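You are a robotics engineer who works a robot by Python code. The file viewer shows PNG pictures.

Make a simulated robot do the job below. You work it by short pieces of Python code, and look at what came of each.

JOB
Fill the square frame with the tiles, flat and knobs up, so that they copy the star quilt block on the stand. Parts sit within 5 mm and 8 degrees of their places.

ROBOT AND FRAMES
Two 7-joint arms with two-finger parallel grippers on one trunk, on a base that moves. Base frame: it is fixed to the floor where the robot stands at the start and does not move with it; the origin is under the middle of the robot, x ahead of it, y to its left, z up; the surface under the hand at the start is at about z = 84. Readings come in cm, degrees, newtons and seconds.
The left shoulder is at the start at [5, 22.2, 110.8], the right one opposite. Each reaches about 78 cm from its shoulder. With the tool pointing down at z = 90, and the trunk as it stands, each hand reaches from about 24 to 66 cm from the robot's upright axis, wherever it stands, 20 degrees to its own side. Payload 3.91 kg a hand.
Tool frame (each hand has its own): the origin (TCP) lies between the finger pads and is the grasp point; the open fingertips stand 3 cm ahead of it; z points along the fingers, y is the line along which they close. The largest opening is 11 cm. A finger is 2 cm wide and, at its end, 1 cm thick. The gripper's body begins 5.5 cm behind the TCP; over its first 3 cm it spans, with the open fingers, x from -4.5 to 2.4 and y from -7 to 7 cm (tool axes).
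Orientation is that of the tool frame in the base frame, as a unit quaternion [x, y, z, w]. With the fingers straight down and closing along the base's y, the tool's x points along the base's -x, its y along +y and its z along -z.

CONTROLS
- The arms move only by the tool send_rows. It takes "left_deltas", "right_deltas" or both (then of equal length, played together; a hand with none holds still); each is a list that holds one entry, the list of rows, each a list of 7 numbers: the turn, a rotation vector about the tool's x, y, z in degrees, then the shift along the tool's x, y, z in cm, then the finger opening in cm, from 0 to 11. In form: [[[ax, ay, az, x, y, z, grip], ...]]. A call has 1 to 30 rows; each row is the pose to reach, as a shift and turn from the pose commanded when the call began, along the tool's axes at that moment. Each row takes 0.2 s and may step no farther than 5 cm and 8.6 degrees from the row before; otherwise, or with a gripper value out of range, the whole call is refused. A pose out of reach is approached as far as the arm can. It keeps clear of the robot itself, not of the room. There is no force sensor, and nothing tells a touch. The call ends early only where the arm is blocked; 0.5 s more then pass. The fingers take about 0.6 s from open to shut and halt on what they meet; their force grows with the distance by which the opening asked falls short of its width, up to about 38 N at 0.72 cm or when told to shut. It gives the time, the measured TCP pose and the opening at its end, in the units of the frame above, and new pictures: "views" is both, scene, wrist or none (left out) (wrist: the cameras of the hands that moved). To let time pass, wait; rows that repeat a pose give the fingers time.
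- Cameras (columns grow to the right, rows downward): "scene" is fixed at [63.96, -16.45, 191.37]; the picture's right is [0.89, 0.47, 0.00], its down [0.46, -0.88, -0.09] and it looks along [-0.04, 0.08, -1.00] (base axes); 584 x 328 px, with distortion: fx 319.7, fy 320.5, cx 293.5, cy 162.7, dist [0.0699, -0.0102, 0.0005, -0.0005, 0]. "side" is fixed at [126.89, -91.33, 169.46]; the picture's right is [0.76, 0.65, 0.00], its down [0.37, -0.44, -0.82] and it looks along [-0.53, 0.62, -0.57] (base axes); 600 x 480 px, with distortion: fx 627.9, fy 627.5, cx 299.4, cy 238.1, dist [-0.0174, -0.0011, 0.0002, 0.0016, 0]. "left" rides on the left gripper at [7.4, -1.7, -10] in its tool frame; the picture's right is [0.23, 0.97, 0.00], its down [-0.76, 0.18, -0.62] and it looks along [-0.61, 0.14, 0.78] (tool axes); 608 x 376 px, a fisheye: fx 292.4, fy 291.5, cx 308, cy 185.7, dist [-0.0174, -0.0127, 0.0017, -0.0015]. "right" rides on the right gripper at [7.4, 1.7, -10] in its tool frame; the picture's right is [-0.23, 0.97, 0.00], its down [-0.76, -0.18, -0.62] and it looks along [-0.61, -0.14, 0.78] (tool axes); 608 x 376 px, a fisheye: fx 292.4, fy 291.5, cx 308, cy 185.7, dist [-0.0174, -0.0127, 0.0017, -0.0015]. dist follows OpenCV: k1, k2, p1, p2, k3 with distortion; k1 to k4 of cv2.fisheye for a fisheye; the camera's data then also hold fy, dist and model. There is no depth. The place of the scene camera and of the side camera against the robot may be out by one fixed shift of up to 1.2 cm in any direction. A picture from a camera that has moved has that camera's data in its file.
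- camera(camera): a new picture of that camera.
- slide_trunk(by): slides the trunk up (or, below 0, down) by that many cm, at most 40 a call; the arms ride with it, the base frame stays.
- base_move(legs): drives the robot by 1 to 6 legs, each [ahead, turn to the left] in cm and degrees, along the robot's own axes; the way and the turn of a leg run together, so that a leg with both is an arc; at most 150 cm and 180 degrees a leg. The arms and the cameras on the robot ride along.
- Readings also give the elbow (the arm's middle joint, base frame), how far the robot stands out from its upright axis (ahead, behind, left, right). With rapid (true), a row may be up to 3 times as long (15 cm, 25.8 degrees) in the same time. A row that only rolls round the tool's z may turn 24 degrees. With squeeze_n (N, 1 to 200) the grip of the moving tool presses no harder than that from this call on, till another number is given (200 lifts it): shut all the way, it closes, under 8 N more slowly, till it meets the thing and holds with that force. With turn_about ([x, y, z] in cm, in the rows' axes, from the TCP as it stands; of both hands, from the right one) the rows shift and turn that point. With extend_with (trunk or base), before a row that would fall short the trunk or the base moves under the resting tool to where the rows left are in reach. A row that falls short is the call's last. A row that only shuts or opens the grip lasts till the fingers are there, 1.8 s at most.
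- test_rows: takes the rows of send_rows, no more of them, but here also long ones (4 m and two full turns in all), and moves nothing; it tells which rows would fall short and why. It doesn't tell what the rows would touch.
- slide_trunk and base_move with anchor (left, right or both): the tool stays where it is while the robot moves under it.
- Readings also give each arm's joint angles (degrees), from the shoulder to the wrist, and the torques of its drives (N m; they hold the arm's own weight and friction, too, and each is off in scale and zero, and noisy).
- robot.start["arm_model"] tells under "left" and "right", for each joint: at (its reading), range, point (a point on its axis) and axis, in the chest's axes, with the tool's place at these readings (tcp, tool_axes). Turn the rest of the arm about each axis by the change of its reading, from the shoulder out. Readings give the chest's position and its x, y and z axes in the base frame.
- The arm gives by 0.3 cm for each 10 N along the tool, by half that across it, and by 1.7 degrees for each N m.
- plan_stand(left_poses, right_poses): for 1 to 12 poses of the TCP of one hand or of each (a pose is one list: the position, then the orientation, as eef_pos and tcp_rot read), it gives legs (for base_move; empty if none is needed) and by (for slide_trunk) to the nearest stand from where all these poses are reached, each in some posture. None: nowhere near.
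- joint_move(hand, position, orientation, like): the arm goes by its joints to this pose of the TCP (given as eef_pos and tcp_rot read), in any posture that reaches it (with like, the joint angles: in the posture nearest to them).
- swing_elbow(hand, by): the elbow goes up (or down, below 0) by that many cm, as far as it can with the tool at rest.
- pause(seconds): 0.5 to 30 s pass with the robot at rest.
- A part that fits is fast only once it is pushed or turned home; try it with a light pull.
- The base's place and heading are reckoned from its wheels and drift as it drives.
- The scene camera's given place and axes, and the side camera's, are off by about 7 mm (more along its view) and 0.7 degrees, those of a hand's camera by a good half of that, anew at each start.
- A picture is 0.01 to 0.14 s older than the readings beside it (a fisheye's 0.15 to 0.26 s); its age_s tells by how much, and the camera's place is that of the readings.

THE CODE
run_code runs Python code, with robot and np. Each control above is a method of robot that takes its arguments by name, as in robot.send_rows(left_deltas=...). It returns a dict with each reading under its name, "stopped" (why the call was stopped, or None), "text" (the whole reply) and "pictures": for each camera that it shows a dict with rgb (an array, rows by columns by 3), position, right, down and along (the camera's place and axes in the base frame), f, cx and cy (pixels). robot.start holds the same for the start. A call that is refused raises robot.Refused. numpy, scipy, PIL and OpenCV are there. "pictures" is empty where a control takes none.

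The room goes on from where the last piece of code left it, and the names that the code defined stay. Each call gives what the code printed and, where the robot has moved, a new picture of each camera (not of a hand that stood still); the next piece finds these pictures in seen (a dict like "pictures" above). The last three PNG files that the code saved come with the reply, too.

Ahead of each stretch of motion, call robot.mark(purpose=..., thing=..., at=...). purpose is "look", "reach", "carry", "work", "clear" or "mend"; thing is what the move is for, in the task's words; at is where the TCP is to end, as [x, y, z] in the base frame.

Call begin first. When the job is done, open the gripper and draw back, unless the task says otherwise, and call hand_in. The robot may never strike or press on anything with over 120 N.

Request:
begin()

```text
The code runs in /workdir/runs/start0.
clock: 0.0
left_eef_pos: [49.93, 13.86, 109.45]
left_tcp_rot: [0.0, 1.0, 0.0, 0.0]
left_gripper_width: 11.01
left_joint angles: [102.1, 25.5, -74.2, 74.6, -84.5, 113.0, -128.2]
left_joint torques: [18.79, -0.67, 2.66, 0.77, 0.0, 0.17, -0.08]
left_elbow: [31.82, 33.33, 117.07]
right_eef_pos: [50.44, -28.38, 108.16]
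right_tcp_rot: [0.0, 1.0, -0.001, 0.0]
right_gripper_width: 11.03
right_joint angles: [98.9, 43.0, -71.7, 75.5, -89.6, 115.2, -146.4]
right_joint torques: [8.74, -2.72, 3.8, 0.77, -0.22, -0.02, -0.02]
right_elbow: [27.79, -41.26, 114.85]
trunk travel left (down, up): [-35.0, 13.2]
robot x, y, heading: [0.25, 0.18, 0.0]
stands out: [55.2, 29.3, 40.3, 48.0]
chest position: [0.05, -0.1, 110.87]
chest axes: [[1.0, 0.0, 0.0], [0.0, 1.0, 0.0], [0.0, 0.0, 1.0]]
at 0 s; pictures: scene, right, left, side
```

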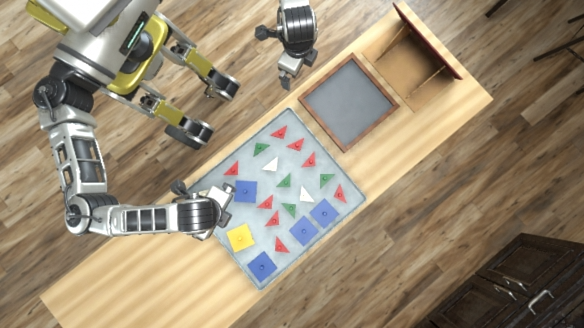

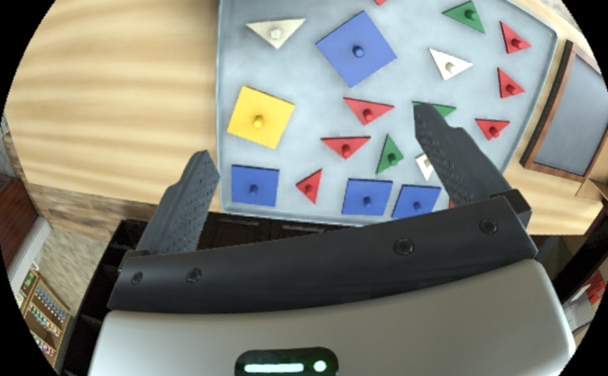

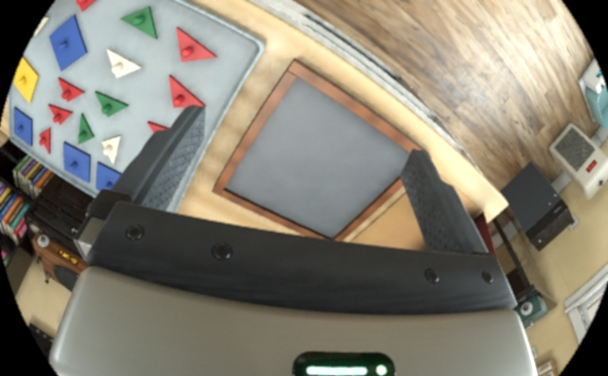

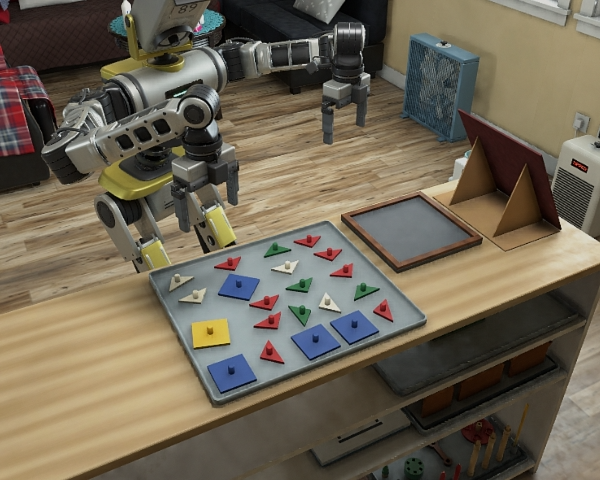

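```python
import numpy as np, cv2
from PIL import Image
S=robot.start
print(S.keys())
for k,p in S['pictures'].items():
    print(k,{a:(b if a!='rgb' else b.shape) for a,b in p.items()})
print(S['arm_model'])
def up(p,box,s,name):
    im=Image.fromarray(p['rgb'] if isinstance(p,dict) else p)
    if box: im=im.crop(box)
    im=im.resize((int(im.width*s),int(im.height*s)),Image.BICUBIC); im.save(name)
up(S['pictures']['scene'],(170,0,510,310),3.5,'a.png')
up(S['pictures']['side'],(330,90,600,290),4.5,'b.png')
up(S['pictures']['side'],(130,200,450,420),4,'c.png')
```

```text
dict_keys(['stopped', 'text', 'clock', 'left_eef_pos', 'left_tcp_rot', 'left_gripper_width', 'left_joint angles', 'left_joint torques', 'left_elbow', 'right_eef_pos', 'right_tcp_rot', 'right_gripper_width', 'right_joint angles', 'right_joint torques', 'right_elbow', 'trunk travel left (down, up)', 'robot x, y, heading', 'stands out', 'chest position', 'chest axes', 'pictures', 'arm_model'])
scene {'position': array([ 63.96, -16.45, 191.37]), 'right': array([0.8852, 0.4651, 0.    ]), 'down': array([ 0.4633, -0.8817, -0.0893]), 'along': array([-0.0415,  0.0791, -0.996 ]), 'f': 319.7, 'cx': 293.5, 'cy': 162.7, 'fy': 320.5, 'dist': array([ 0.0699, -0.0102,  0.0005, -0.0005,  0.    ]), 'model': 'radial', 'age_s': 0.02, 'rgb': (328, 584, 3)}
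right {'position': array([ 43.24, -26.78, 118.37]), 'right': array([0.2267, 0.974 , 0.0012]), 'down': array([ 0.761 , -0.1778,  0.6238]), 'along': array([ 0.6078, -0.1405, -0.7815]), 'f': 292.4, 'cx': 308.0, 'cy': 185.7, 'fy': 291.5, 'dist': array([-0.0174, -0.0127,  0.0017, -0.0015]), 'model': 'fisheye', 'age_s': 0.211, 'rgb': (376, 608, 3)}
left {'position': array([ 42.4 ,  11.94, 119.42]), 'right': array([-2.280e-01,  9.736e-01,  4.000e-04]), 'down': array([0.7627, 0.1782, 0.6218]), 'along': array([ 0.6053,  0.1421, -0.7831]), 'f': 292.4, 'cx': 308.0, 'cy': 185.7, 'fy': 291.5, 'dist': array([-0.0174, -0.0127,  0.0017, -0.0015]), 'model': 'fisheye', 'age_s': 0.166, 'rgb': (376, 608, 3)}
side {'position': array([126.89, -91.33, 169.46]), 'right': array([0.7607, 0.6491, 0.    ]), 'down': array([ 0.3721, -0.4361, -0.8194]), 'along': array([-0.5319,  0.6233, -0.5733]), 'f': 627.9, 'cx': 299.4, 'cy': 238.1, 'fy': 627.5, 'dist': array([-0.0174, -0.0011,  0.0002,  0.0016,  0.    ]), 'model': 'radial', 'age_s': 0.018, 'rgb': (480, 600, 3)}
{'left': {'at': [102.05, 25.46, -74.17, 74.63, -84.49, 112.98, -128.17], 'range': [[-66.0, 170.0], [-23.0, 147.0], [-147.0, 147.0], [2.0, 144.0], [-164.0, 164.0], [-115.0, 115.0], [-172.0, 172.0]], 'point': [[5.0, 15.78, 0.0], [5.0, 22.22, 0.0], [12.88, 26.06, 1.68], [31.97, 33.28, 6.32], [38.74, 27.9, 10.09], [49.88, 13.73, 17.74], [49.88, 13.73, 12.24]], 'axis': [[0.0, -1.0, 0.0], [-0.2088, 0.0, 0.978], [-0.883, -0.4299, -0.1885], [0.3156, -0.2463, -0.9164], [-0.5691, 0.7236, -0.3905], [0.7861, 0.6181, -0.0002], [0.0001, 0.0001, 1.0]], 'slides': [False, False, False, False, False, False, False], 'tcp': [49.88, 13.73, -1.26], 'tool_axes': [[-1.0, -0.0001, 0.0001], [-0.0001, 1.0, -0.0001], [-0.0001, -0.0001, -1.0]]}, 'right': {'at': [98.89,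 43.0, -71.7, 75.46, -89.6, 115.16, -146.38], 'range': [[-66.0, 170.0], [-23.0, 147.0], [-147.0, 147.0], [2.0, 144.0], [-164.0, 164.0], [-115.0, 115.0], [-172.0, 172.0]], 'point': [[5.0, -15.78, 0.0], [5.0, -22.22, 0.0], [11.45, -28.31, 1.01], [27.69, -41.13, 4.18], [35.73, -38.18, 8.12], [50.49, -28.37, 16.45], [50.5, -28.37, 10.95]], 'axis': [[0.0, -1.0, 0.0], [0.1546, 0.0, -0.988], [0.7226, -0.682, 0.113], [-0.3583, -0.2296, 0.9049], [0.7537, 0.5009, 0.4255], [-0.5535, 0.8329, -0.0001], [0.0004, 0.0001, -1.0]], 'slides': [False, False, False, False, False, False, False], 'tcp': [50.5, -28.37, -2.55], 'tool_axes': [[-1.0, 0.0002, -0.0004], [0.0002, 1.0, 0.0001], [0.0004, 0.0001, -1.0]]}}
at 0 s; pictures: a.png, b.png, c.png
```

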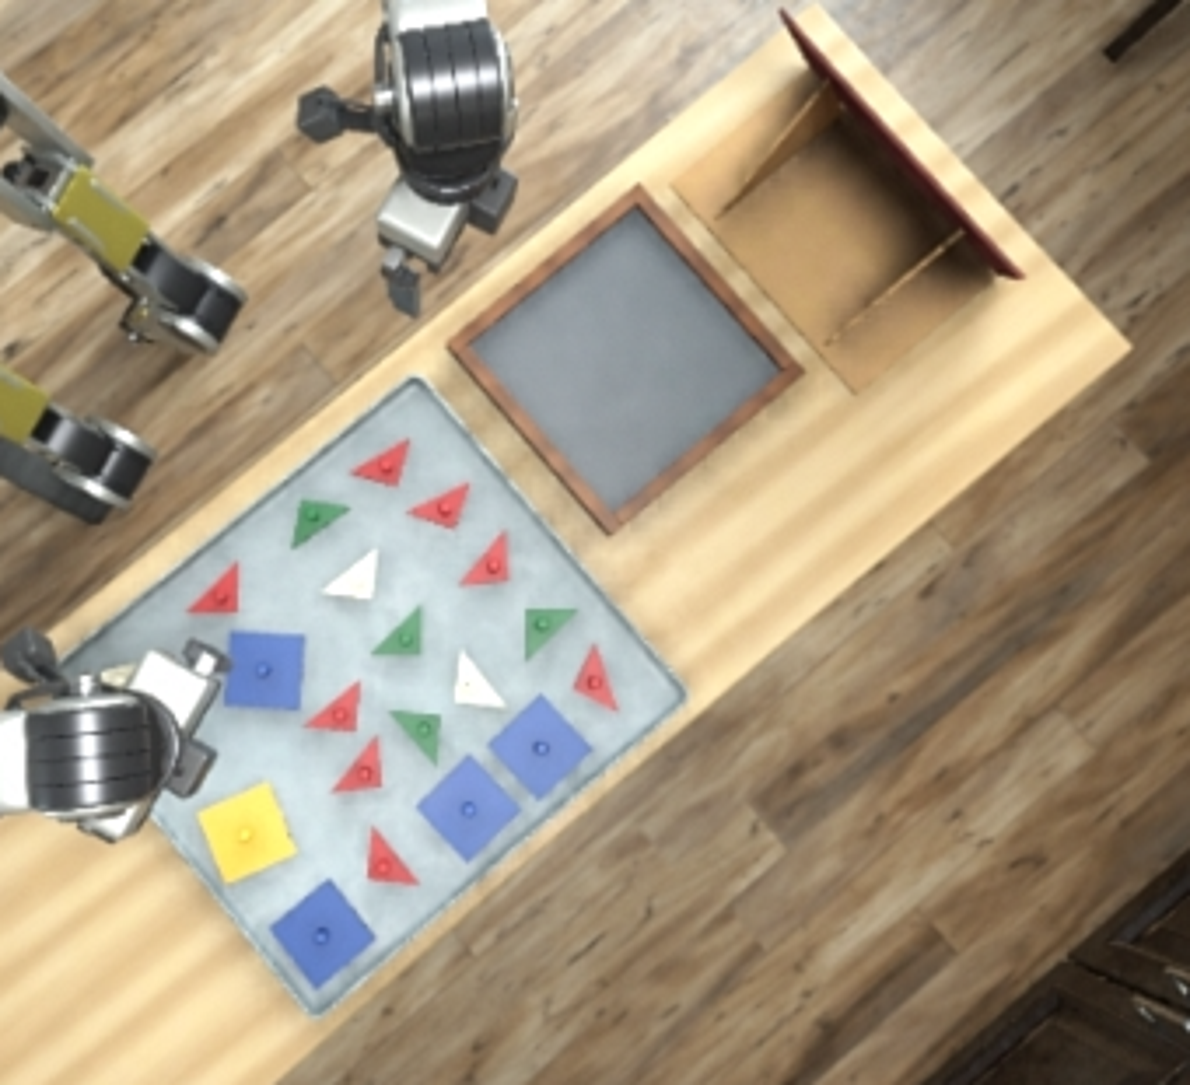

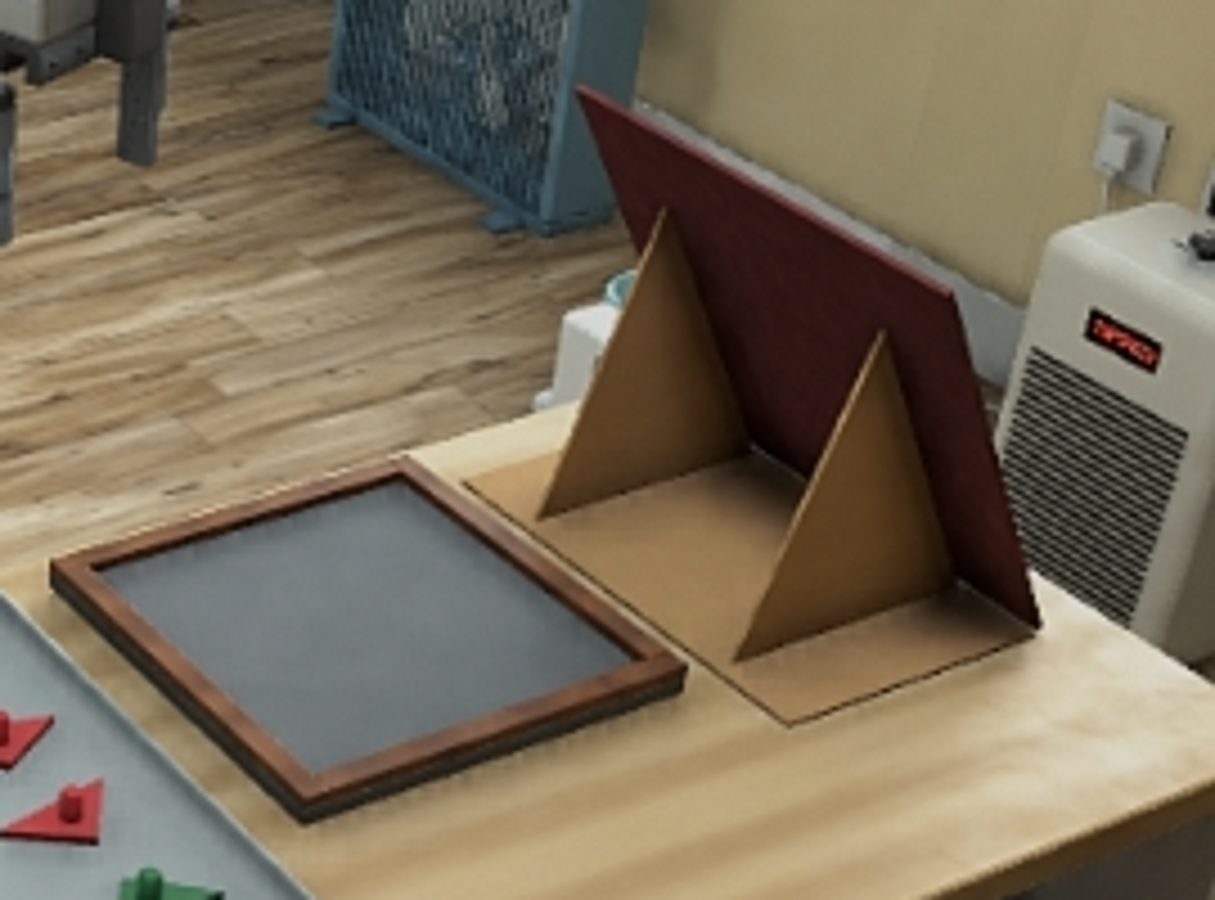

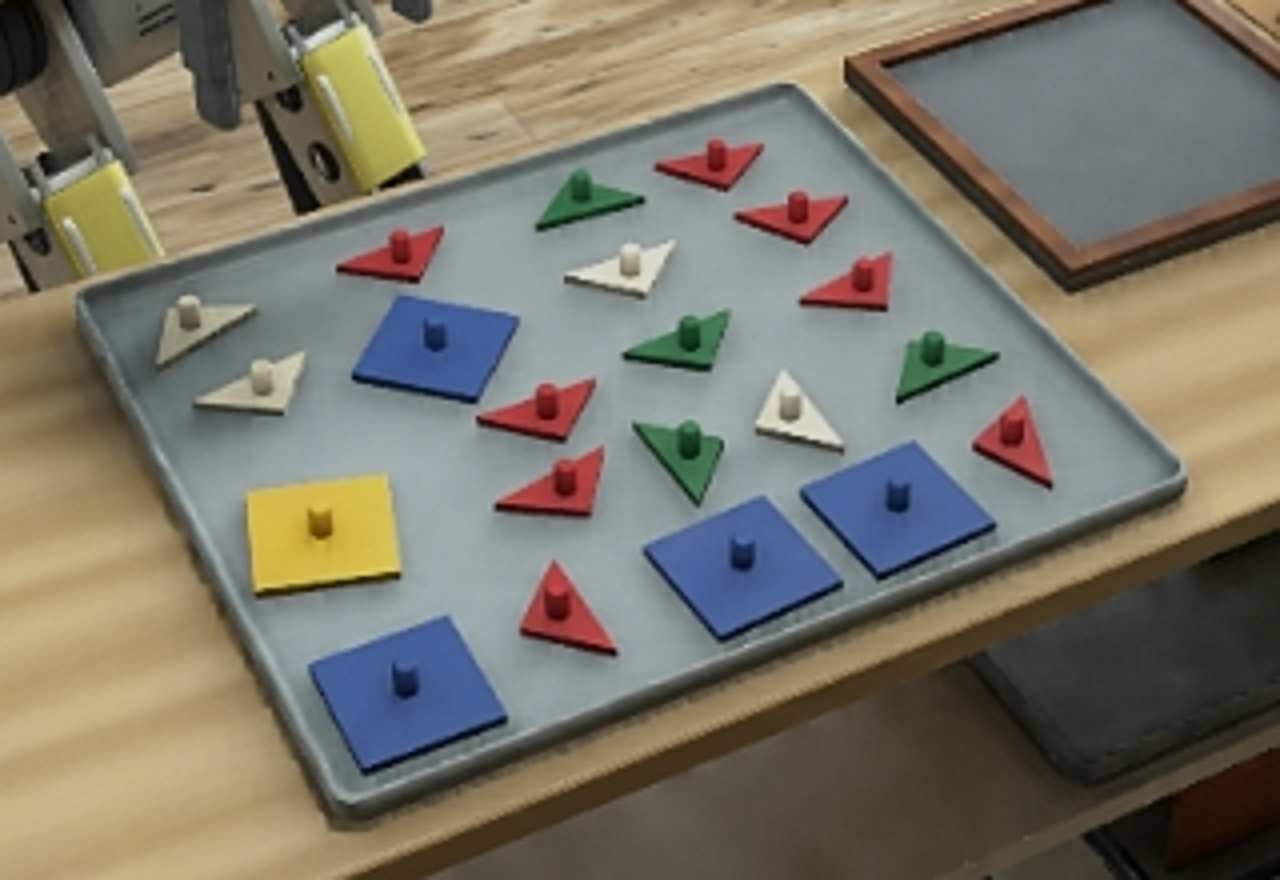

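```python
from scipy.spatial.transform import Rotation as Rot
from scipy.optimize import least_squares
def camR(p): 
    M=np.array([p['right'],p['down'],p['along']],float)
    u,s,vt=np.linalg.svd(M); return u@vt
def Kof(p): return np.array([[p['f'],0,p['cx']],[0,p['fy'],p['cy']],[0,0,1.]])
def ray(p,uv):
    uv=np.array(uv,float).reshape(-1,1,2)
    if p['model']=='fisheye': n=cv2.fisheye.undistortPoints(uv,Kof(p),np.array(p['dist'],float))
    else: n=cv2.undistortPoints(uv,Kof(p),np.array(p['dist'],float))
    n=n.reshape(-1,2); d=np.c_[n,np.ones(len(n))]@camR(p)
    return d/np.linalg.norm(d,axis=1)[:,None]
def onz(p,uv,z):
    d=ray(p,uv); o=np.array(p['position']); t=(z-o[2])/d[:,2]; return o+d*t[:,None]
def proj(p,X):
    X=np.array(X,float).reshape(-1,3); c=(X-p['position'])@camR(p).T
    if p['model']=='fisheye':
        r=np.hypot(c[:,0],c[:,1])+1e-12; th=np.arctan2(r,c[:,2]); k=p['dist']
        td=th*(1+k[0]*th**2+k[1]*th**4+k[2]*th**6+k[3]*th**8)
        return np.c_[p['f']*td*c[:,0]/r+p['cx'],p['fy']*td*c[:,1]/r+p['cy']]
    x=c[:,0]/c[:,2];y=c[:,1]/c[:,2];k1,k2,p1,p2,k3=p['dist'];r2=x*x+y*y
    g=1+k1*r2+k2*r2**2+k3*r2**3
    return np.c_[p['f']*(x*g+2*p1*x*y+p2*(r2+2*x*x))+p['cx'],p['fy']*(y*g+p1*(r2+2*y*y)+2*p2*x*y)+p['cy']]
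def tri(obs):
    A=np.zeros((3,3));b=np.zeros(3)
    for p,uv in obs:
        d=ray(p,uv)[0];M=np.eye(3)-np.outer(d,d);A+=M;b+=M@p['position']
    X=np.linalg.solve(A,b); return X,[np.round(proj(p,X)[0]-uv,1) for p,uv in obs]
P0=S['pictures']; sc=P0['scene']; sd=P0['side']
np.set_printoptions(precision=2,suppress=True,linewidth=160)
A=lambda x,y:(170+(x+.5)/3.5-.5,(y+.5)/3.5-.5)
B=lambda x,y:(330+(x+.5)/4.5-.5,90+(y+.5)/4.5-.5)
for n,a,b in [('frame near-right',A(448,345),B(50,560)),('frame near-left',A(639,184),B(408,455)),('frame far-left',A(803,371),B(687,665)),('frame far-right',A(611,533),B(303,803)),
  ('board top near',A(783,10),B(578,88)),('board top far',A(1022,276),B(950,292)),('base far',A(856,394),B(790,725)),('base near',A(671,186),B(462,483))]:
    print(n,*tri([(sc,a),(sd,b)]))
print(onz(sc,[A(815,3),A(1131,346),A(272,1084),A(50,628)],84))
print(onz(sd,[B(1040,630)],84))
def ortho(p,x0,x1,y0,y1,z,s):
    # image: up = +x, left = +y
    xs=np.arange(x1,x0,-1/s);ys=np.arange(y1,y0,-1/s)
    Y,X=np.meshgrid(ys,xs);uv=proj(p,np.c_[X.ravel(),Y.ravel(),np.full(X.size,z)]).astype(np.float32)
    return cv2.remap(p['rgb'],uv[:,0].reshape(X.shape),uv[:,1].reshape(X.shape),cv2.INTER_CUBIC)
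Image.fromarray(ortho(sc,30,100,-50,60,84.5,11)).save('a.png')
Image.fromarray(ortho(sd,30,100,-50,60,84.5,11)).save('b.png')
```

```text
frame near-right [51.29 11.78 87.31] [array([ 1.6, -0.3]), array([-2.3,  0.1])]
frame near-left [60.1  34.   87.16] [array([ 1.2, -0.3]), array([-1.6,  0.3])]
frame far-left [82.01 24.94 87.27] [array([ 1.4, -0.3]), array([-2. ,  0.4])]
frame far-right [73.14  3.07 86.89] [array([ 1.6, -0.3]), array([-2.5,  0.3])]
board top near [ 64.27  40.4  108.6 ] [array([ 0.5, -0.2]), array([-0.5,  0.2])]
board top far [ 89.13  29.91 108.94] [array([ 0.8, -0.2]), array([-0.8,  0.3])]
base far [87.62 25.8  85.7 ] [array([ 1.2, -0.2]), array([-1.6,  0.4])]
base near [62.79 35.99 85.46] [array([ 0.9, -0.2]), array([-1.2,  0.2])]
[[ 66.71  59.2   84.  ]
 [108.5   42.15  84.  ]
 [ 68.26 -56.25  84.  ]
 [ 29.74 -29.71  84.  ]]
[[93.44 45.44 84.  ]]
at 0 s; pictures: a.png, b.png
```

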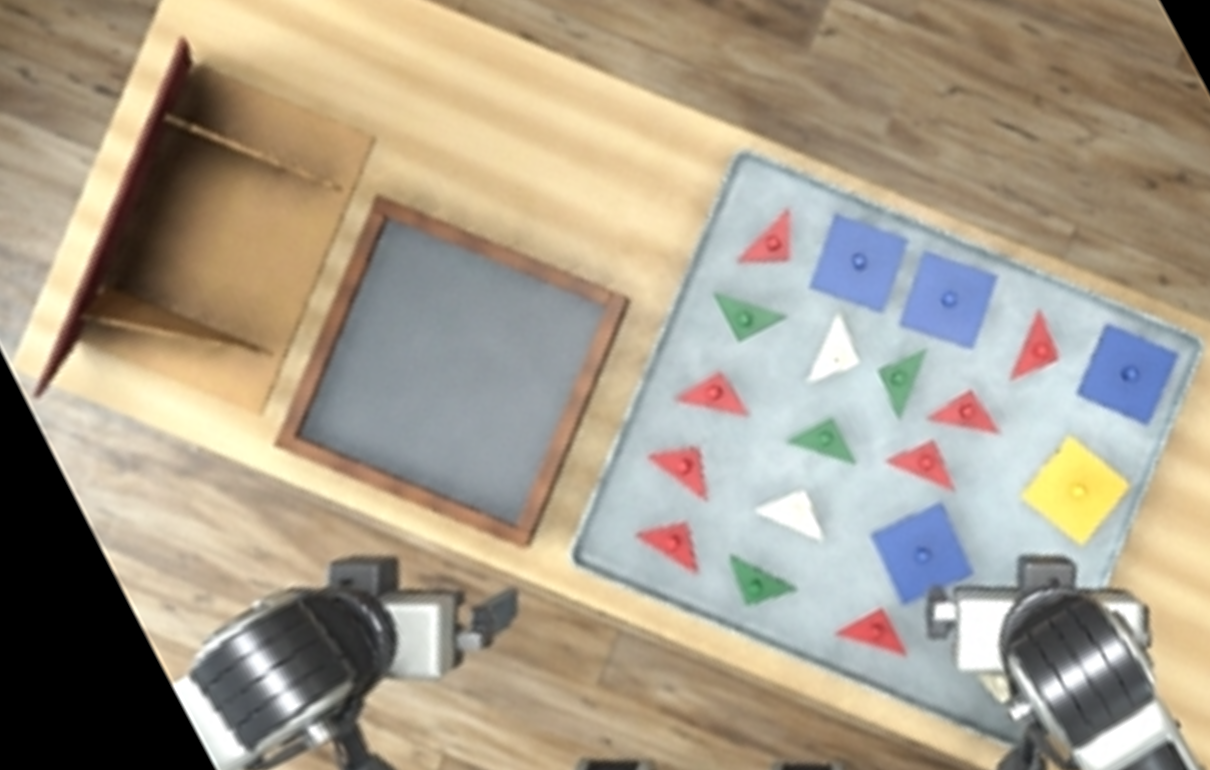

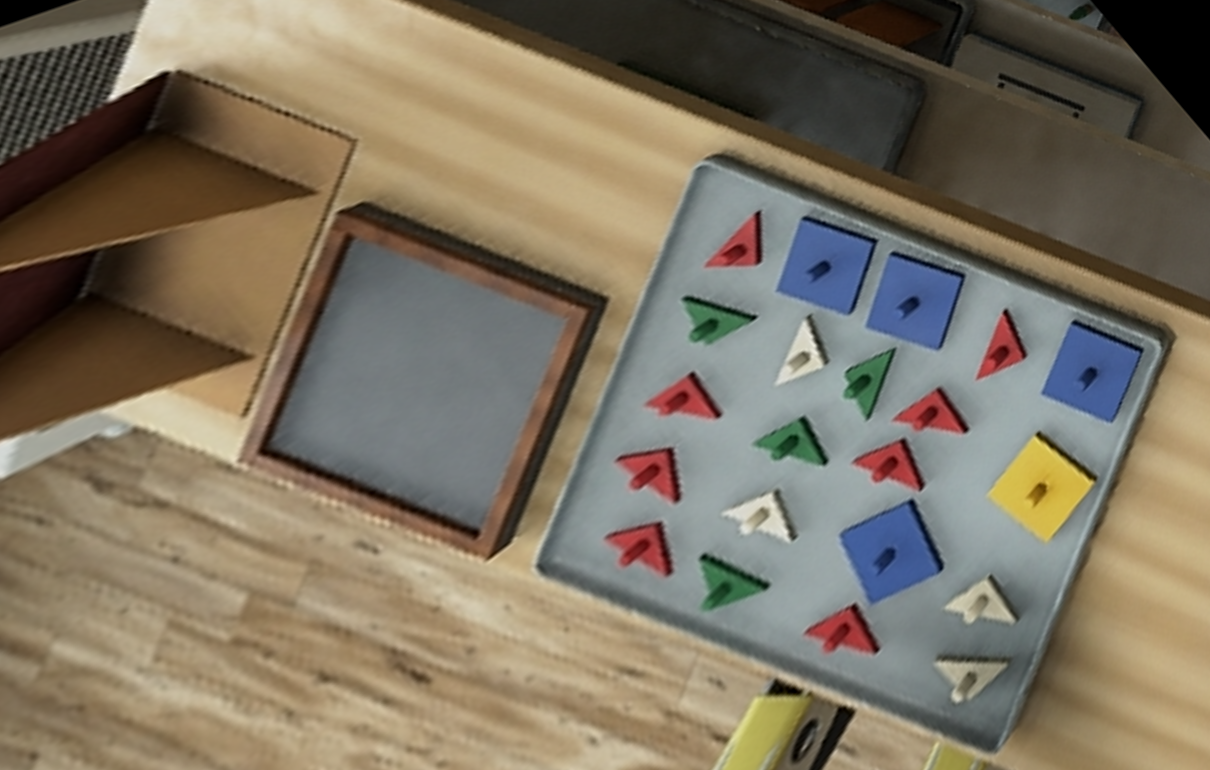

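```python
up(sc,(0,0,330,250),4,'a.png')
up(sd,(0,0,380,300),3.4,'b.png')
up(P0['left'],None,2,'c.png')
```

```text
at 0 s; pictures: a.png, b.png, c.png
```

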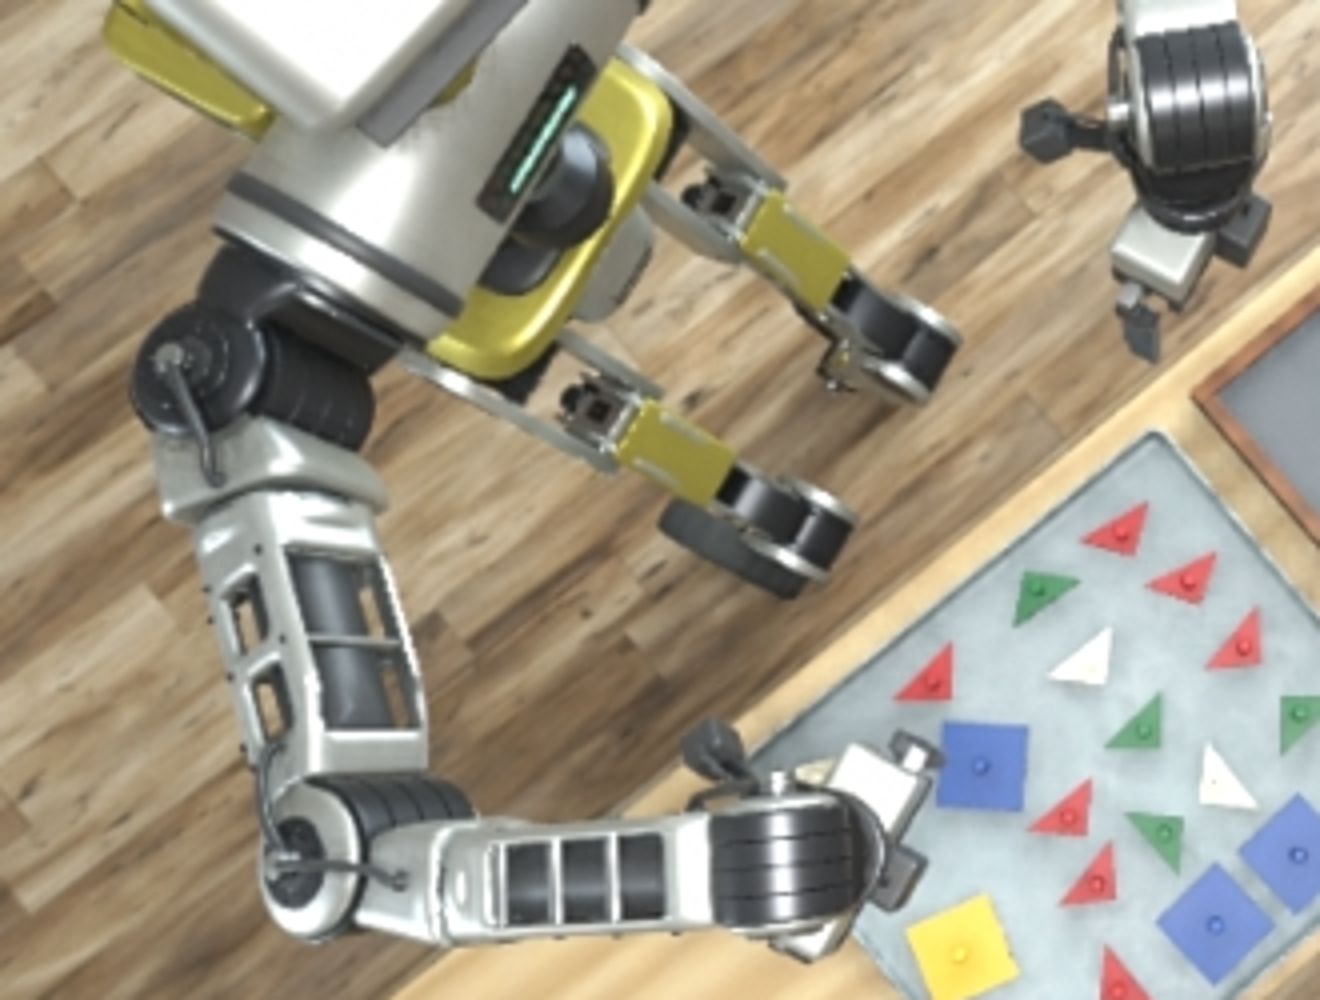

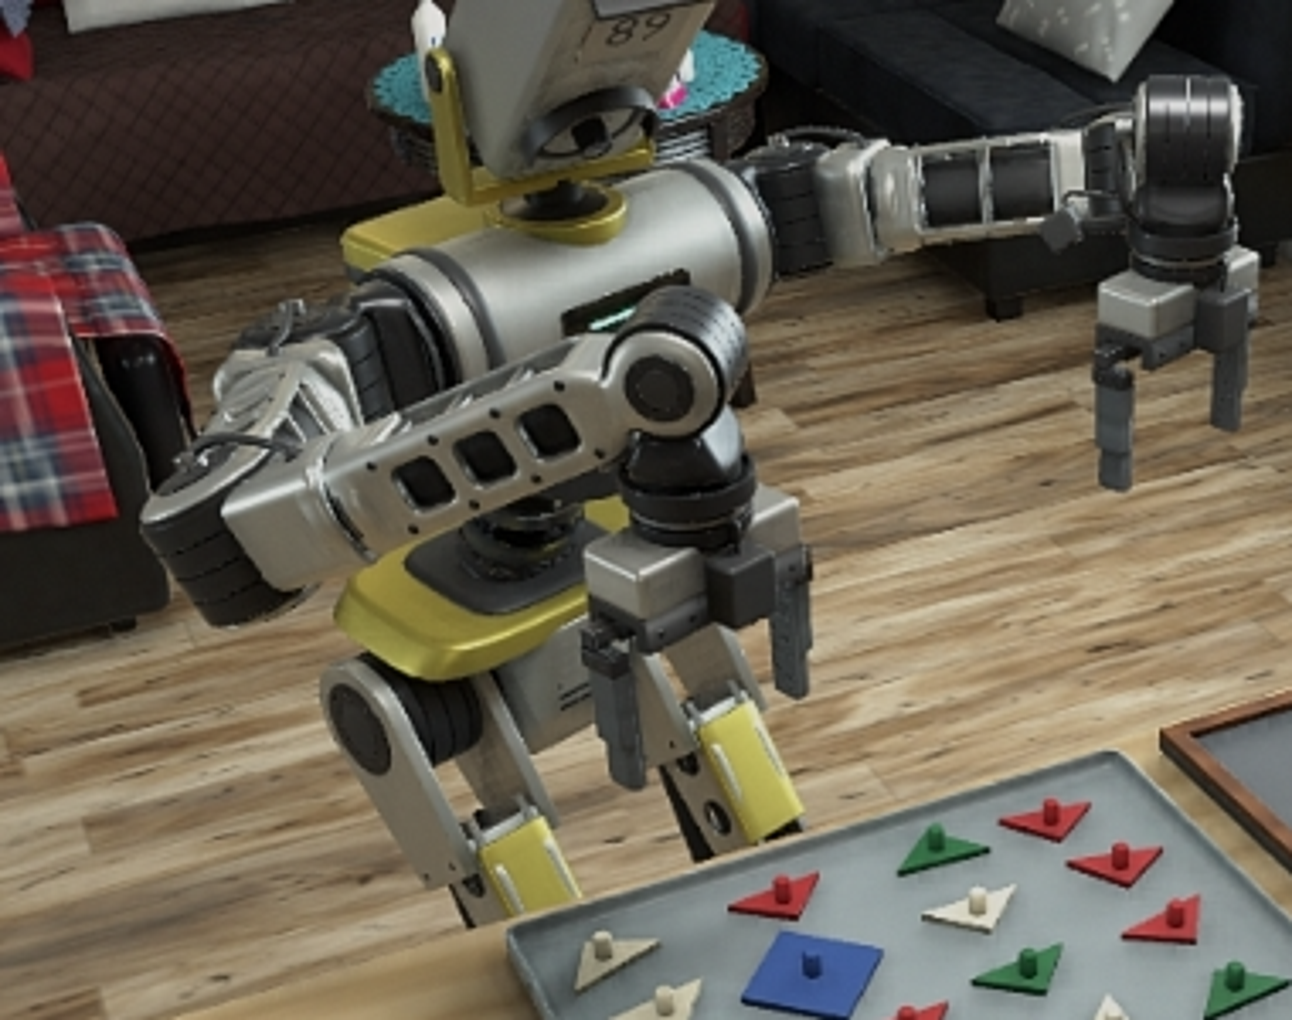

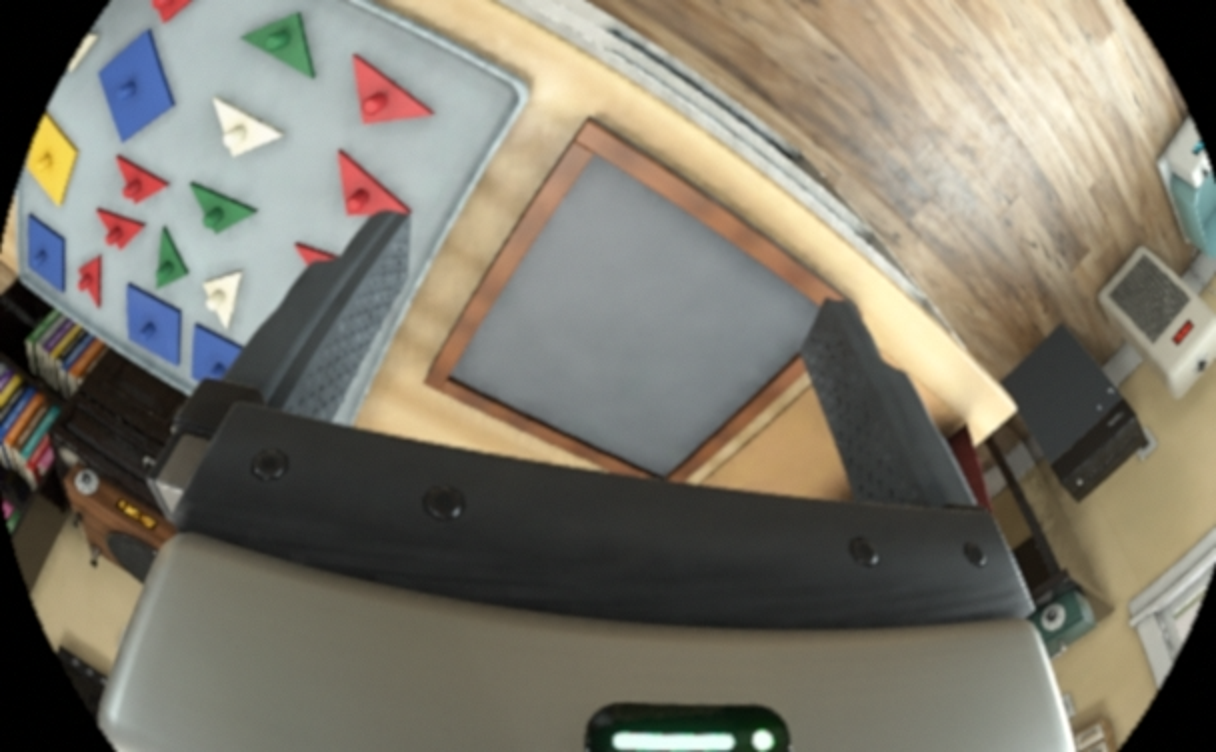

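```python
up(P0['right'],(210,0,560,230),3.8,'a.png')
Image.fromarray(ortho(P0['right'],30,100,-50,60,84.5,11)).save('b.png')
Image.fromarray(ortho(P0['left'],30,100,-50,60,84.5,11)).save('c.png')
for z in (35,45,55,65): print(z,onz(sc,[(960/4,345/4),(925/4,405/4),(858/4,515/4),(828/4,580/4)],z)[:,:2].ravel())
print(onz(sc,[(795/4,595/4),(660/4,515/4)],9))
import os,time; print(os.cpu_count())
```

```text
35 [ 16.05  17.37  15.82   8.66  15.15  -7.31  15.81 -16.07]
45 [ 19.11  15.21  18.9    7.05  18.27  -7.89  18.89 -16.1 ]
55 [ 22.18  13.05  21.98   5.45  21.39  -8.48  21.97 -16.12]
65 [ 25.24  10.88  25.06   3.84  24.51  -9.06  25.05 -16.15]
[[  4.73 -20.07   9.  ]
 [-17.67 -18.9    9.  ]]
2
at 0 s; pictures: a.png, b.png, c.png
```

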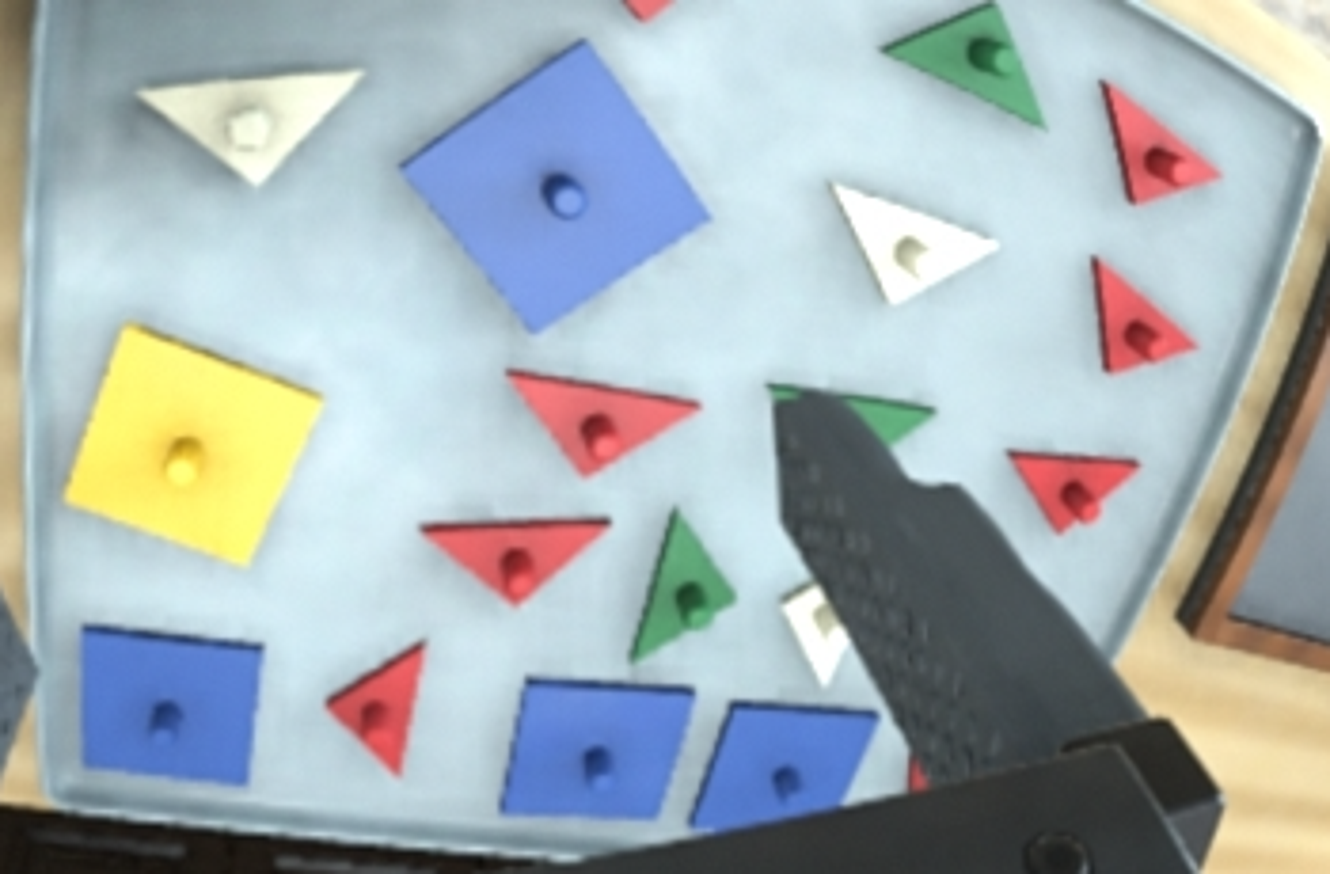

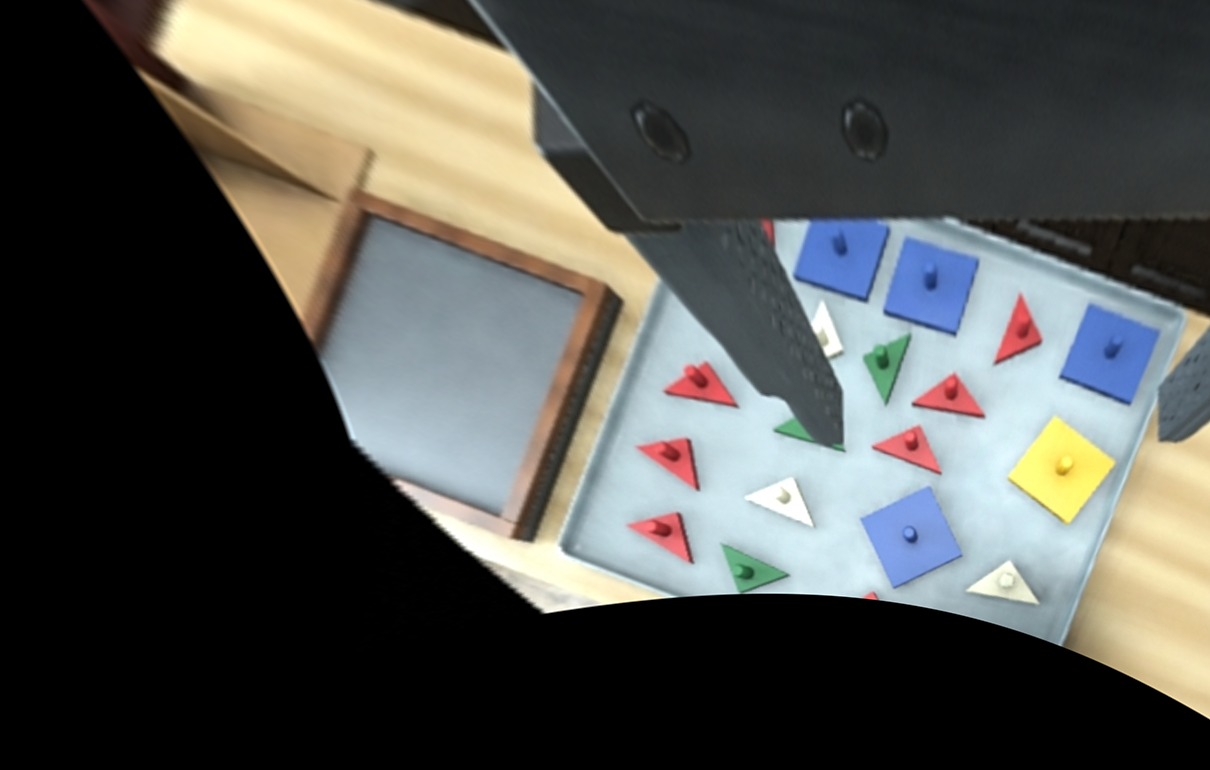

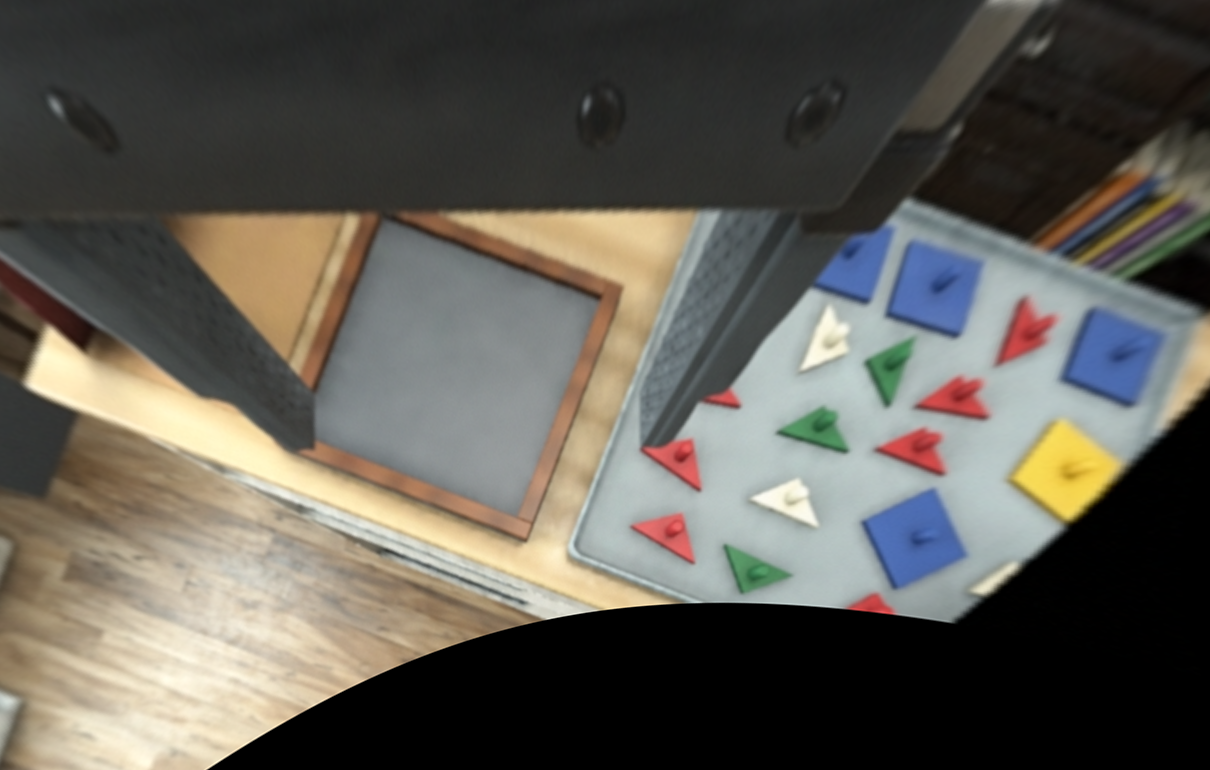

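```python
from scipy.ndimage import map_coordinates
O=lambda px,py:np.array([100-py/11,60-px/11])
T={}
def addtri(n,c,a,b,ap,off=(0,0)):
    a,b,ap=[O(q[0]+off[0],q[1]+off[1]) for q in (a,b,ap)]
    m=(a+b)/2;d=ap-m;e=(b-a);nrm=np.array([-e[1],e[0]]);nrm*=np.sign(nrm@d)
    T[n]=dict(c=c,k='t',pose=np.array([*((a+b+ap)/3),np.arctan2(nrm[1],nrm[0])]))
def addsq(n,c,*v):
    v=np.array([O(*q) for q in v]);e=v[1]-v[0]+v[2]-v[3]
    T[n]=dict(c=c,k='s',pose=np.array([*v.mean(0),np.arctan2(e[1],e[0])]))
addtri('rA','r',(628,525),(693,564),(680,513));addtri('rB','r',(637,447),(699,490),(691,438));addtri('rC','r',(665,391),(739,407),(707,362))
addtri('rD','r',(872,447),(941,474),(920,425));addtri('rE','r',(912,403),(985,417),(955,374));addtri('rF','r',(1020,293),(995,364),(1042,341))
addtri('rG','r',(789,209),(737,264),(790,261),(-13,-11));addtri('rH','r',(836,632),(906,655),(883,608),(-13,-16))
addtri('gA','g',(721,544),(789,575),(741,593));addtri('gB','g',(774,430),(846,451),(820,405));addtri('gC','g',(910,333),(887,404),(863,356));addtri('gD','g',(713,292),(787,317),(739,341),(-12,-11))
addtri('wA','w',(745,497),(814,527),(795,477));addtri('wB','w',(823,301),(797,371),(845,351));addtri('wC','w',(967,591),(1040,604),(1010,560));addtri('wD','w',(956,640),(1030,643),(990,678))
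addsq('bA','b',(931,487),(962,556),(894,587),(861,519));addsq('bB','b',(905,238),(979,258),(957,335),(884,314));addsq('bC','b',(1090,305),(1160,331),(1131,404),(1060,378));addsq('bD','b',(820,200),(890,224),(867,300),(794,276))
addsq('y','y',(1056,416),(1115,463),(1068,523),(1008,477))
G=dict(a=3.4,h=3.35,d=1.12,zt=84.7,kr=.6,kh=1.8,fi=10.5,fo=12.0,zf=86.0)
def poly(k,G):
    if k=='s': a=G['a'];return np.array([[a,-a],[a,a],[-a,a],[-a,-a]])
    h,d=G['h'],G['d'];return np.array([[-d,-h],[h-d,0],[-d,h]])
def R2(t): c,s=np.cos(t),np.sin(t);return np.array([[c,-s],[s,c]])
def verts(k,pose,z,G):
    v=poly(k,G)@R2(pose[2]).T+pose[:2];return np.c_[v,np.full(len(v),z)]
def iscol(c,col):
    r,g,b=c[...,0]+1,c[...,1]+1,c[...,2]+1
    if col=='r': return (r>1.55*g)&(r>1.45*b)&(r>90)&(b>.75*g)
    if col=='b': return (b>1.45*r)&(b>1.25*g)&(b>80)
    if col=='g': return (g>1.35*r)&(g>1.15*b)&(g>55)
    if col=='y': return (r>1.6*b)&(g>1.45*b)&(r>140)
    if col=='w': return (r>b*1.01)&(r>140)&(g>.9*r)&(b>.7*r)
    if col=='f': return (r>1.15*g)&(g>1.02*b)&(r>80)&(g<.8*r)
def samp(img,uv):
    sh=uv.shape[:-1];u=uv.reshape(-1,2)
    return np.stack([map_coordinates(img[...,i],[u[:,1],u[:,0]],order=3,prefilter=False,mode='nearest') for i in range(3)],-1).reshape(*sh,3)
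def fimg(p):
    if 'fl' not in p: p['fl']=p['rgb'].astype(np.float32)
    return p['fl']
def edge_pts(p,A_,B_,cen,col,Rpx,step=3.,trim=3.,excl=None,thr=7,inner=2.0):
    """top-face edge A_-B_ ; cen = a 3D point on the inner side; gives found pixels"""
    a,b=proj(p,[A_,B_]);L=np.linalg.norm(b-a)
    if not np.isfinite(L) or L<2*trim+2 or L>900: return np.zeros((0,2))
    s=np.linspace(trim/L,1-trim/L,max(2,min(40,int((L-2*trim)/step)+1)))
    X=A_+s[:,None]*(B_-A_);uv=proj(p,X);tg=proj(p,X+1e-3*(B_-A_))-uv;tg/=np.linalg.norm(tg,axis=1)[:,None]
    n=np.c_[tg[:,1],-tg[:,0]];inn=proj(p,X+.01*(cen-X))-uv;n*=-np.sign((n*inn).sum(1))[:,None]
    H,W=p['rgb'].shape[:2];ok=(uv[:,0]>4)&(uv[:,0]<W-5)&(uv[:,1]>4)&(uv[:,1]<H-5)
    if excl is not None: ok&=~excl(uv)
    if not ok.any(): return np.zeros((0,2))
    uv,n,tg=uv[ok],n[ok],tg[ok]
    t=np.arange(-Rpx-3,Rpx+1.01,.25)
    pr=sum(samp(fimg(p),uv[:,None]+t[None,:,None]*n[:,None]+o*tg[:,None]) for o in (-1,0,1))/3
    g=np.linalg.norm(pr[:,2:]-pr[:,:-2],axis=2)*2;tt=t[1:-1];out=[];ki=int(inner*4)
    for i in range(len(uv)):
        gi=g[i];c=np.where((gi[1:-1]>=gi[:-2])&(gi[1:-1]>gi[2:])&(gi[1:-1]>thr))[0]+1
        c=[j for j in c if abs(tt[j])<=Rpx and j+1-ki>=0 and iscol(pr[i,j+1-ki],col)]
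        if not c: continue
        gm=max(gi[j] for j in c);j=[j for j in c if gi[j]>.22*gm][0]
        d=.5*(gi[j-1]-gi[j+1])/(gi[j-1]-2*gi[j]+gi[j+1]-1e-9)
        out.append(uv[i]+(tt[j]+.25*d)*n[i])
    return np.array(out).reshape(-1,2)
def knobexcl(p,x,y,z,m=2.5):
    th=np.linspace(0,2*np.pi,12,endpoint=False);c=np.c_[x+G['kr']*np.cos(th),y+G['kr']*np.sin(th)]
    hull=cv2.convexHull(proj(p,np.r_[np.c_[c,np.full(12,z)],np.c_[c,np.full(12,z+G['kh'])]]).astype(np.float32))
    return lambda uv:np.array([cv2.pointPolygonTest(hull,(float(a),float(b)),True)>-m for a,b in uv])
def moved(p,d):
    q=dict(p);Rm=Rot.from_rotvec(np.radians(d[3:6])).as_matrix()
    q['position']=np.array(p['position'])+d[:3];M=camR(p)@Rm.T;q['right'],q['down'],q['along']=M;return q
def crays(p,uv): return ray(p,uv)@camR(p).T
def eres(p,cr,A_,B_):
    nrm=np.cross(A_-p['position'],B_-p['position']);nrm/=np.linalg.norm(nrm)
    return (cr@(camR(p)@nrm))*p['f']
def fverts(F,r,z):
    v=np.array([[r,-r],[r,r],[-r,r],[-r,-r]])@R2(F[2]).T+F[:2];return np.c_[v,np.full(4,z)]
def draw(p,name,s=2,box=None,lines=(),pts=()):
    im=cv2.resize(p['rgb'],None,fx=s,fy=s,interpolation=cv2.INTER_CUBIC)
    for V in lines:
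        Q=np.concatenate([np.linspace(V[i],V[(i+1)%len(V)],12) for i in range(len(V))])
        cv2.polylines(im,[np.clip(((proj(p,Q)+.5)*s-.5)*16,-1e6,1e6).astype(np.int32)],True,(0,0,0),1,cv2.LINE_AA,4)
    for q in pts: cv2.circle(im,tuple((((q+.5)*s-.5)*16).astype(int).tolist()),20,(255,0,255),-1,cv2.LINE_AA,4)
    if box: im=im[int(box[1]*s):int(box[3]*s),int(box[0]*s):int(box[2]*s)]
    Image.fromarray(im).save(name)
F=np.array([67.9,19.6,np.radians(-22.3)])
names=list(T);cams=['right','left','scene','side']
cd={'right':np.zeros(6),'left':np.array([0,.3,0,0,0,0.]),'scene':np.array([1.3,1.2,0,0,0,0]),'side':np.array([1.3,-1.7,0,0,0,0])}
for it,Rp in enumerate((4,3,2,2)):
    obs=[]
    for cn in cams:
        p=moved(P0[cn],cd[cn])
        for n in names:
            t=T[n];V=verts(t['k'],t['pose'],G['zt'],G);ex=knobexcl(p,*t['pose'][:2],G['zt'],1.5)
            for e in range(len(V)):
                u=edge_pts(p,V[e],V[(e+1)%len(V)],V.mean(0),t['c'],Rp,excl=ex)
                if len(u): obs.append((cn,n,e,crays(p,u),u))
        for n,r,r2 in (('fi',G['fi'],30),('fo',G['fo'],1)):
            V=fverts(F,r,G['zf']);W=fverts(F,r2,G['zf'])
            for e in range(4):
                u=edge_pts(p,V[e],V[(e+1)%4],(W[e]+W[(e+1)%4])/2,'f',Rp,step=6,trim=6)
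                if len(u): obs.append((cn,n,e,crays(p,u),u))
    gk=['a','h','zt','fi','fo','zf']
    x0=np.r_[np.concatenate([cd[c] for c in cams]),np.concatenate([T[n]['pose'] for n in names]),F,[G[k] for k in gk]]
    def f(x):
        g=dict(G);g.update(zip(gk,x[-6:]));ps={c:moved(P0[c],x[6*i:6*i+6]) for i,c in enumerate(cams)}
        Rs={c:camR(ps[c]) for c in cams}
        Vs={n:verts(T[n]['k'],x[24+3*i:27+3*i],g['zt'],g) for i,n in enumerate(names)}
        Vs['fi']=fverts(x[-9:-6],g['fi'],g['zf']);Vs['fo']=fverts(x[-9:-6],g['fo'],g['zf']);r=[]
        Ns={}
        for cn,n,e,cr,u in obs:
            if (cn,n) not in Ns:
                a=Vs[n]-ps[cn]['position'];N=np.cross(a,np.roll(a,-1,0));Ns[cn,n]=(N/np.linalg.norm(N,axis=1)[:,None])@Rs[cn].T*ps[cn]['f']
            r.append(cr@Ns[cn,n][e])
        r=np.concatenate(r);r=np.sign(r)*np.sqrt(np.log1p((r/.6)**2))*.6
        return np.r_[r/.8,x[:24]/np.array(([.25]*3+[.25]*3)*2+([.8]*3+[.45]*3)*2),(x[24:-9]-x0[24:-9])*.3]
    x=least_squares(f,x0,max_nfev=8).x
    for i,c in enumerate(cams): cd[c]=x[6*i:6*i+6]
    for i,n in enumerate(names): T[n]['pose']=x[24+3*i:27+3*i]
    F=x[-9:-6];G.update(zip(gk,x[-6:]));print(np.std(f(x)),{k:round(G[k],2) for k in gk},F[:2],np.degrees(F[2]))
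print(cd)
for n in names: print(n,T[n]['pose'][:2],round(np.degrees(T[n]['pose'][2]),1))
L=[verts(T[n]['k'],T[n]['pose'],G['zt'],G) for n in names]+[fverts(F,G['fi'],G['zf']),fverts(F,G['fo'],G['zf'])]
draw(moved(P0['right'],cd['right']),'a.png',3.5,(210,0,608,240),L)
draw(moved(P0['side'],cd['side']),'b.png',4,(140,180,490,410),L)
draw(moved(P0['left'],cd['left']),'c.png',3,(0,0,450,250),L)
```

```text
0.452598162584018 {'a': np.float64(3.44), 'h': np.float64(3.34), 'zt': np.float64(85.04), 'fi': np.float64(10.59), 'fo': np.float64(11.98), 'zf': np.float64(85.79)} [66.44 19.24] -21.126854030924427
0.383115743291372 {'a': np.float64(3.44), 'h': np.float64(3.35), 'zt': np.float64(84.93), 'fi': np.float64(10.59), 'fo': np.float64(11.99), 'zf': np.float64(85.65)} [66.43 19.26] -21.126591120701452
0.33512545529349796 {'a': np.float64(3.44), 'h': np.float64(3.35), 'zt': np.float64(84.93), 'fi': np.float64(10.59), 'fo': np.float64(11.99), 'zf': np.float64(85.65)} [66.43 19.27] -21.12471551156478
0.33856943989530636 {'a': np.float64(3.44), 'h': np.float64(3.35), 'zt': np.float64(84.93), 'fi': np.float64(10.59), 'fo': np.float64(11.99), 'zf': np.float64(85.65)} [66.43 19.26] -21.12354406342955
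{'right': array([-0.17, -0.02, -0.09,  0.19, -0.05, -0.35]), 'left': array([ 0.04,  0.  ,  0.27,  0.29, -0.01, -0.1 ]), 'scene': array([ 0.46,  0.78, -1.97,  0.17, -0.25,  1.09]), 'side': array([ 0.82, -0.59,  0.19, -0.16, -0.24,  0.4 ])}
rA [51.51 -0.6 ] -31.1
rB [58.26 -1.41] -35.4
rC [64.78 -4.14] -11.0
rD [ 59.01 -22.86] -21.3
rE [ 63.56 -26.38] -10.0
rF [ 69.38 -32.58] -110.9
rG [78.41 -8.88] -133.7
rH [ 44.07 -18.65] -15.1
gA [48.14 -8.27] 155.5
gB [ 60.92 -13.95] -16.6
gC [ 66.49 -20.57] 70.1
gD [71.83 -6.73] 162.7
wA [ 54.38 -11.35] -22.7
wB [ 68.75 -14.69] -113.0
wC [ 46.66 -31.16] -10.8
wD [ 40.19 -30.16] 178.7
bA [ 51.05 -22.79] -154.8
bB [ 73.66 -24.67] -107.5
bC [ 67.37 -40.74] -112.3
bD [ 76.8  -16.65] -108.1
y [ 56.95 -36.33] -128.0
at 0 s; pictures: a.png, b.png, c.png
```

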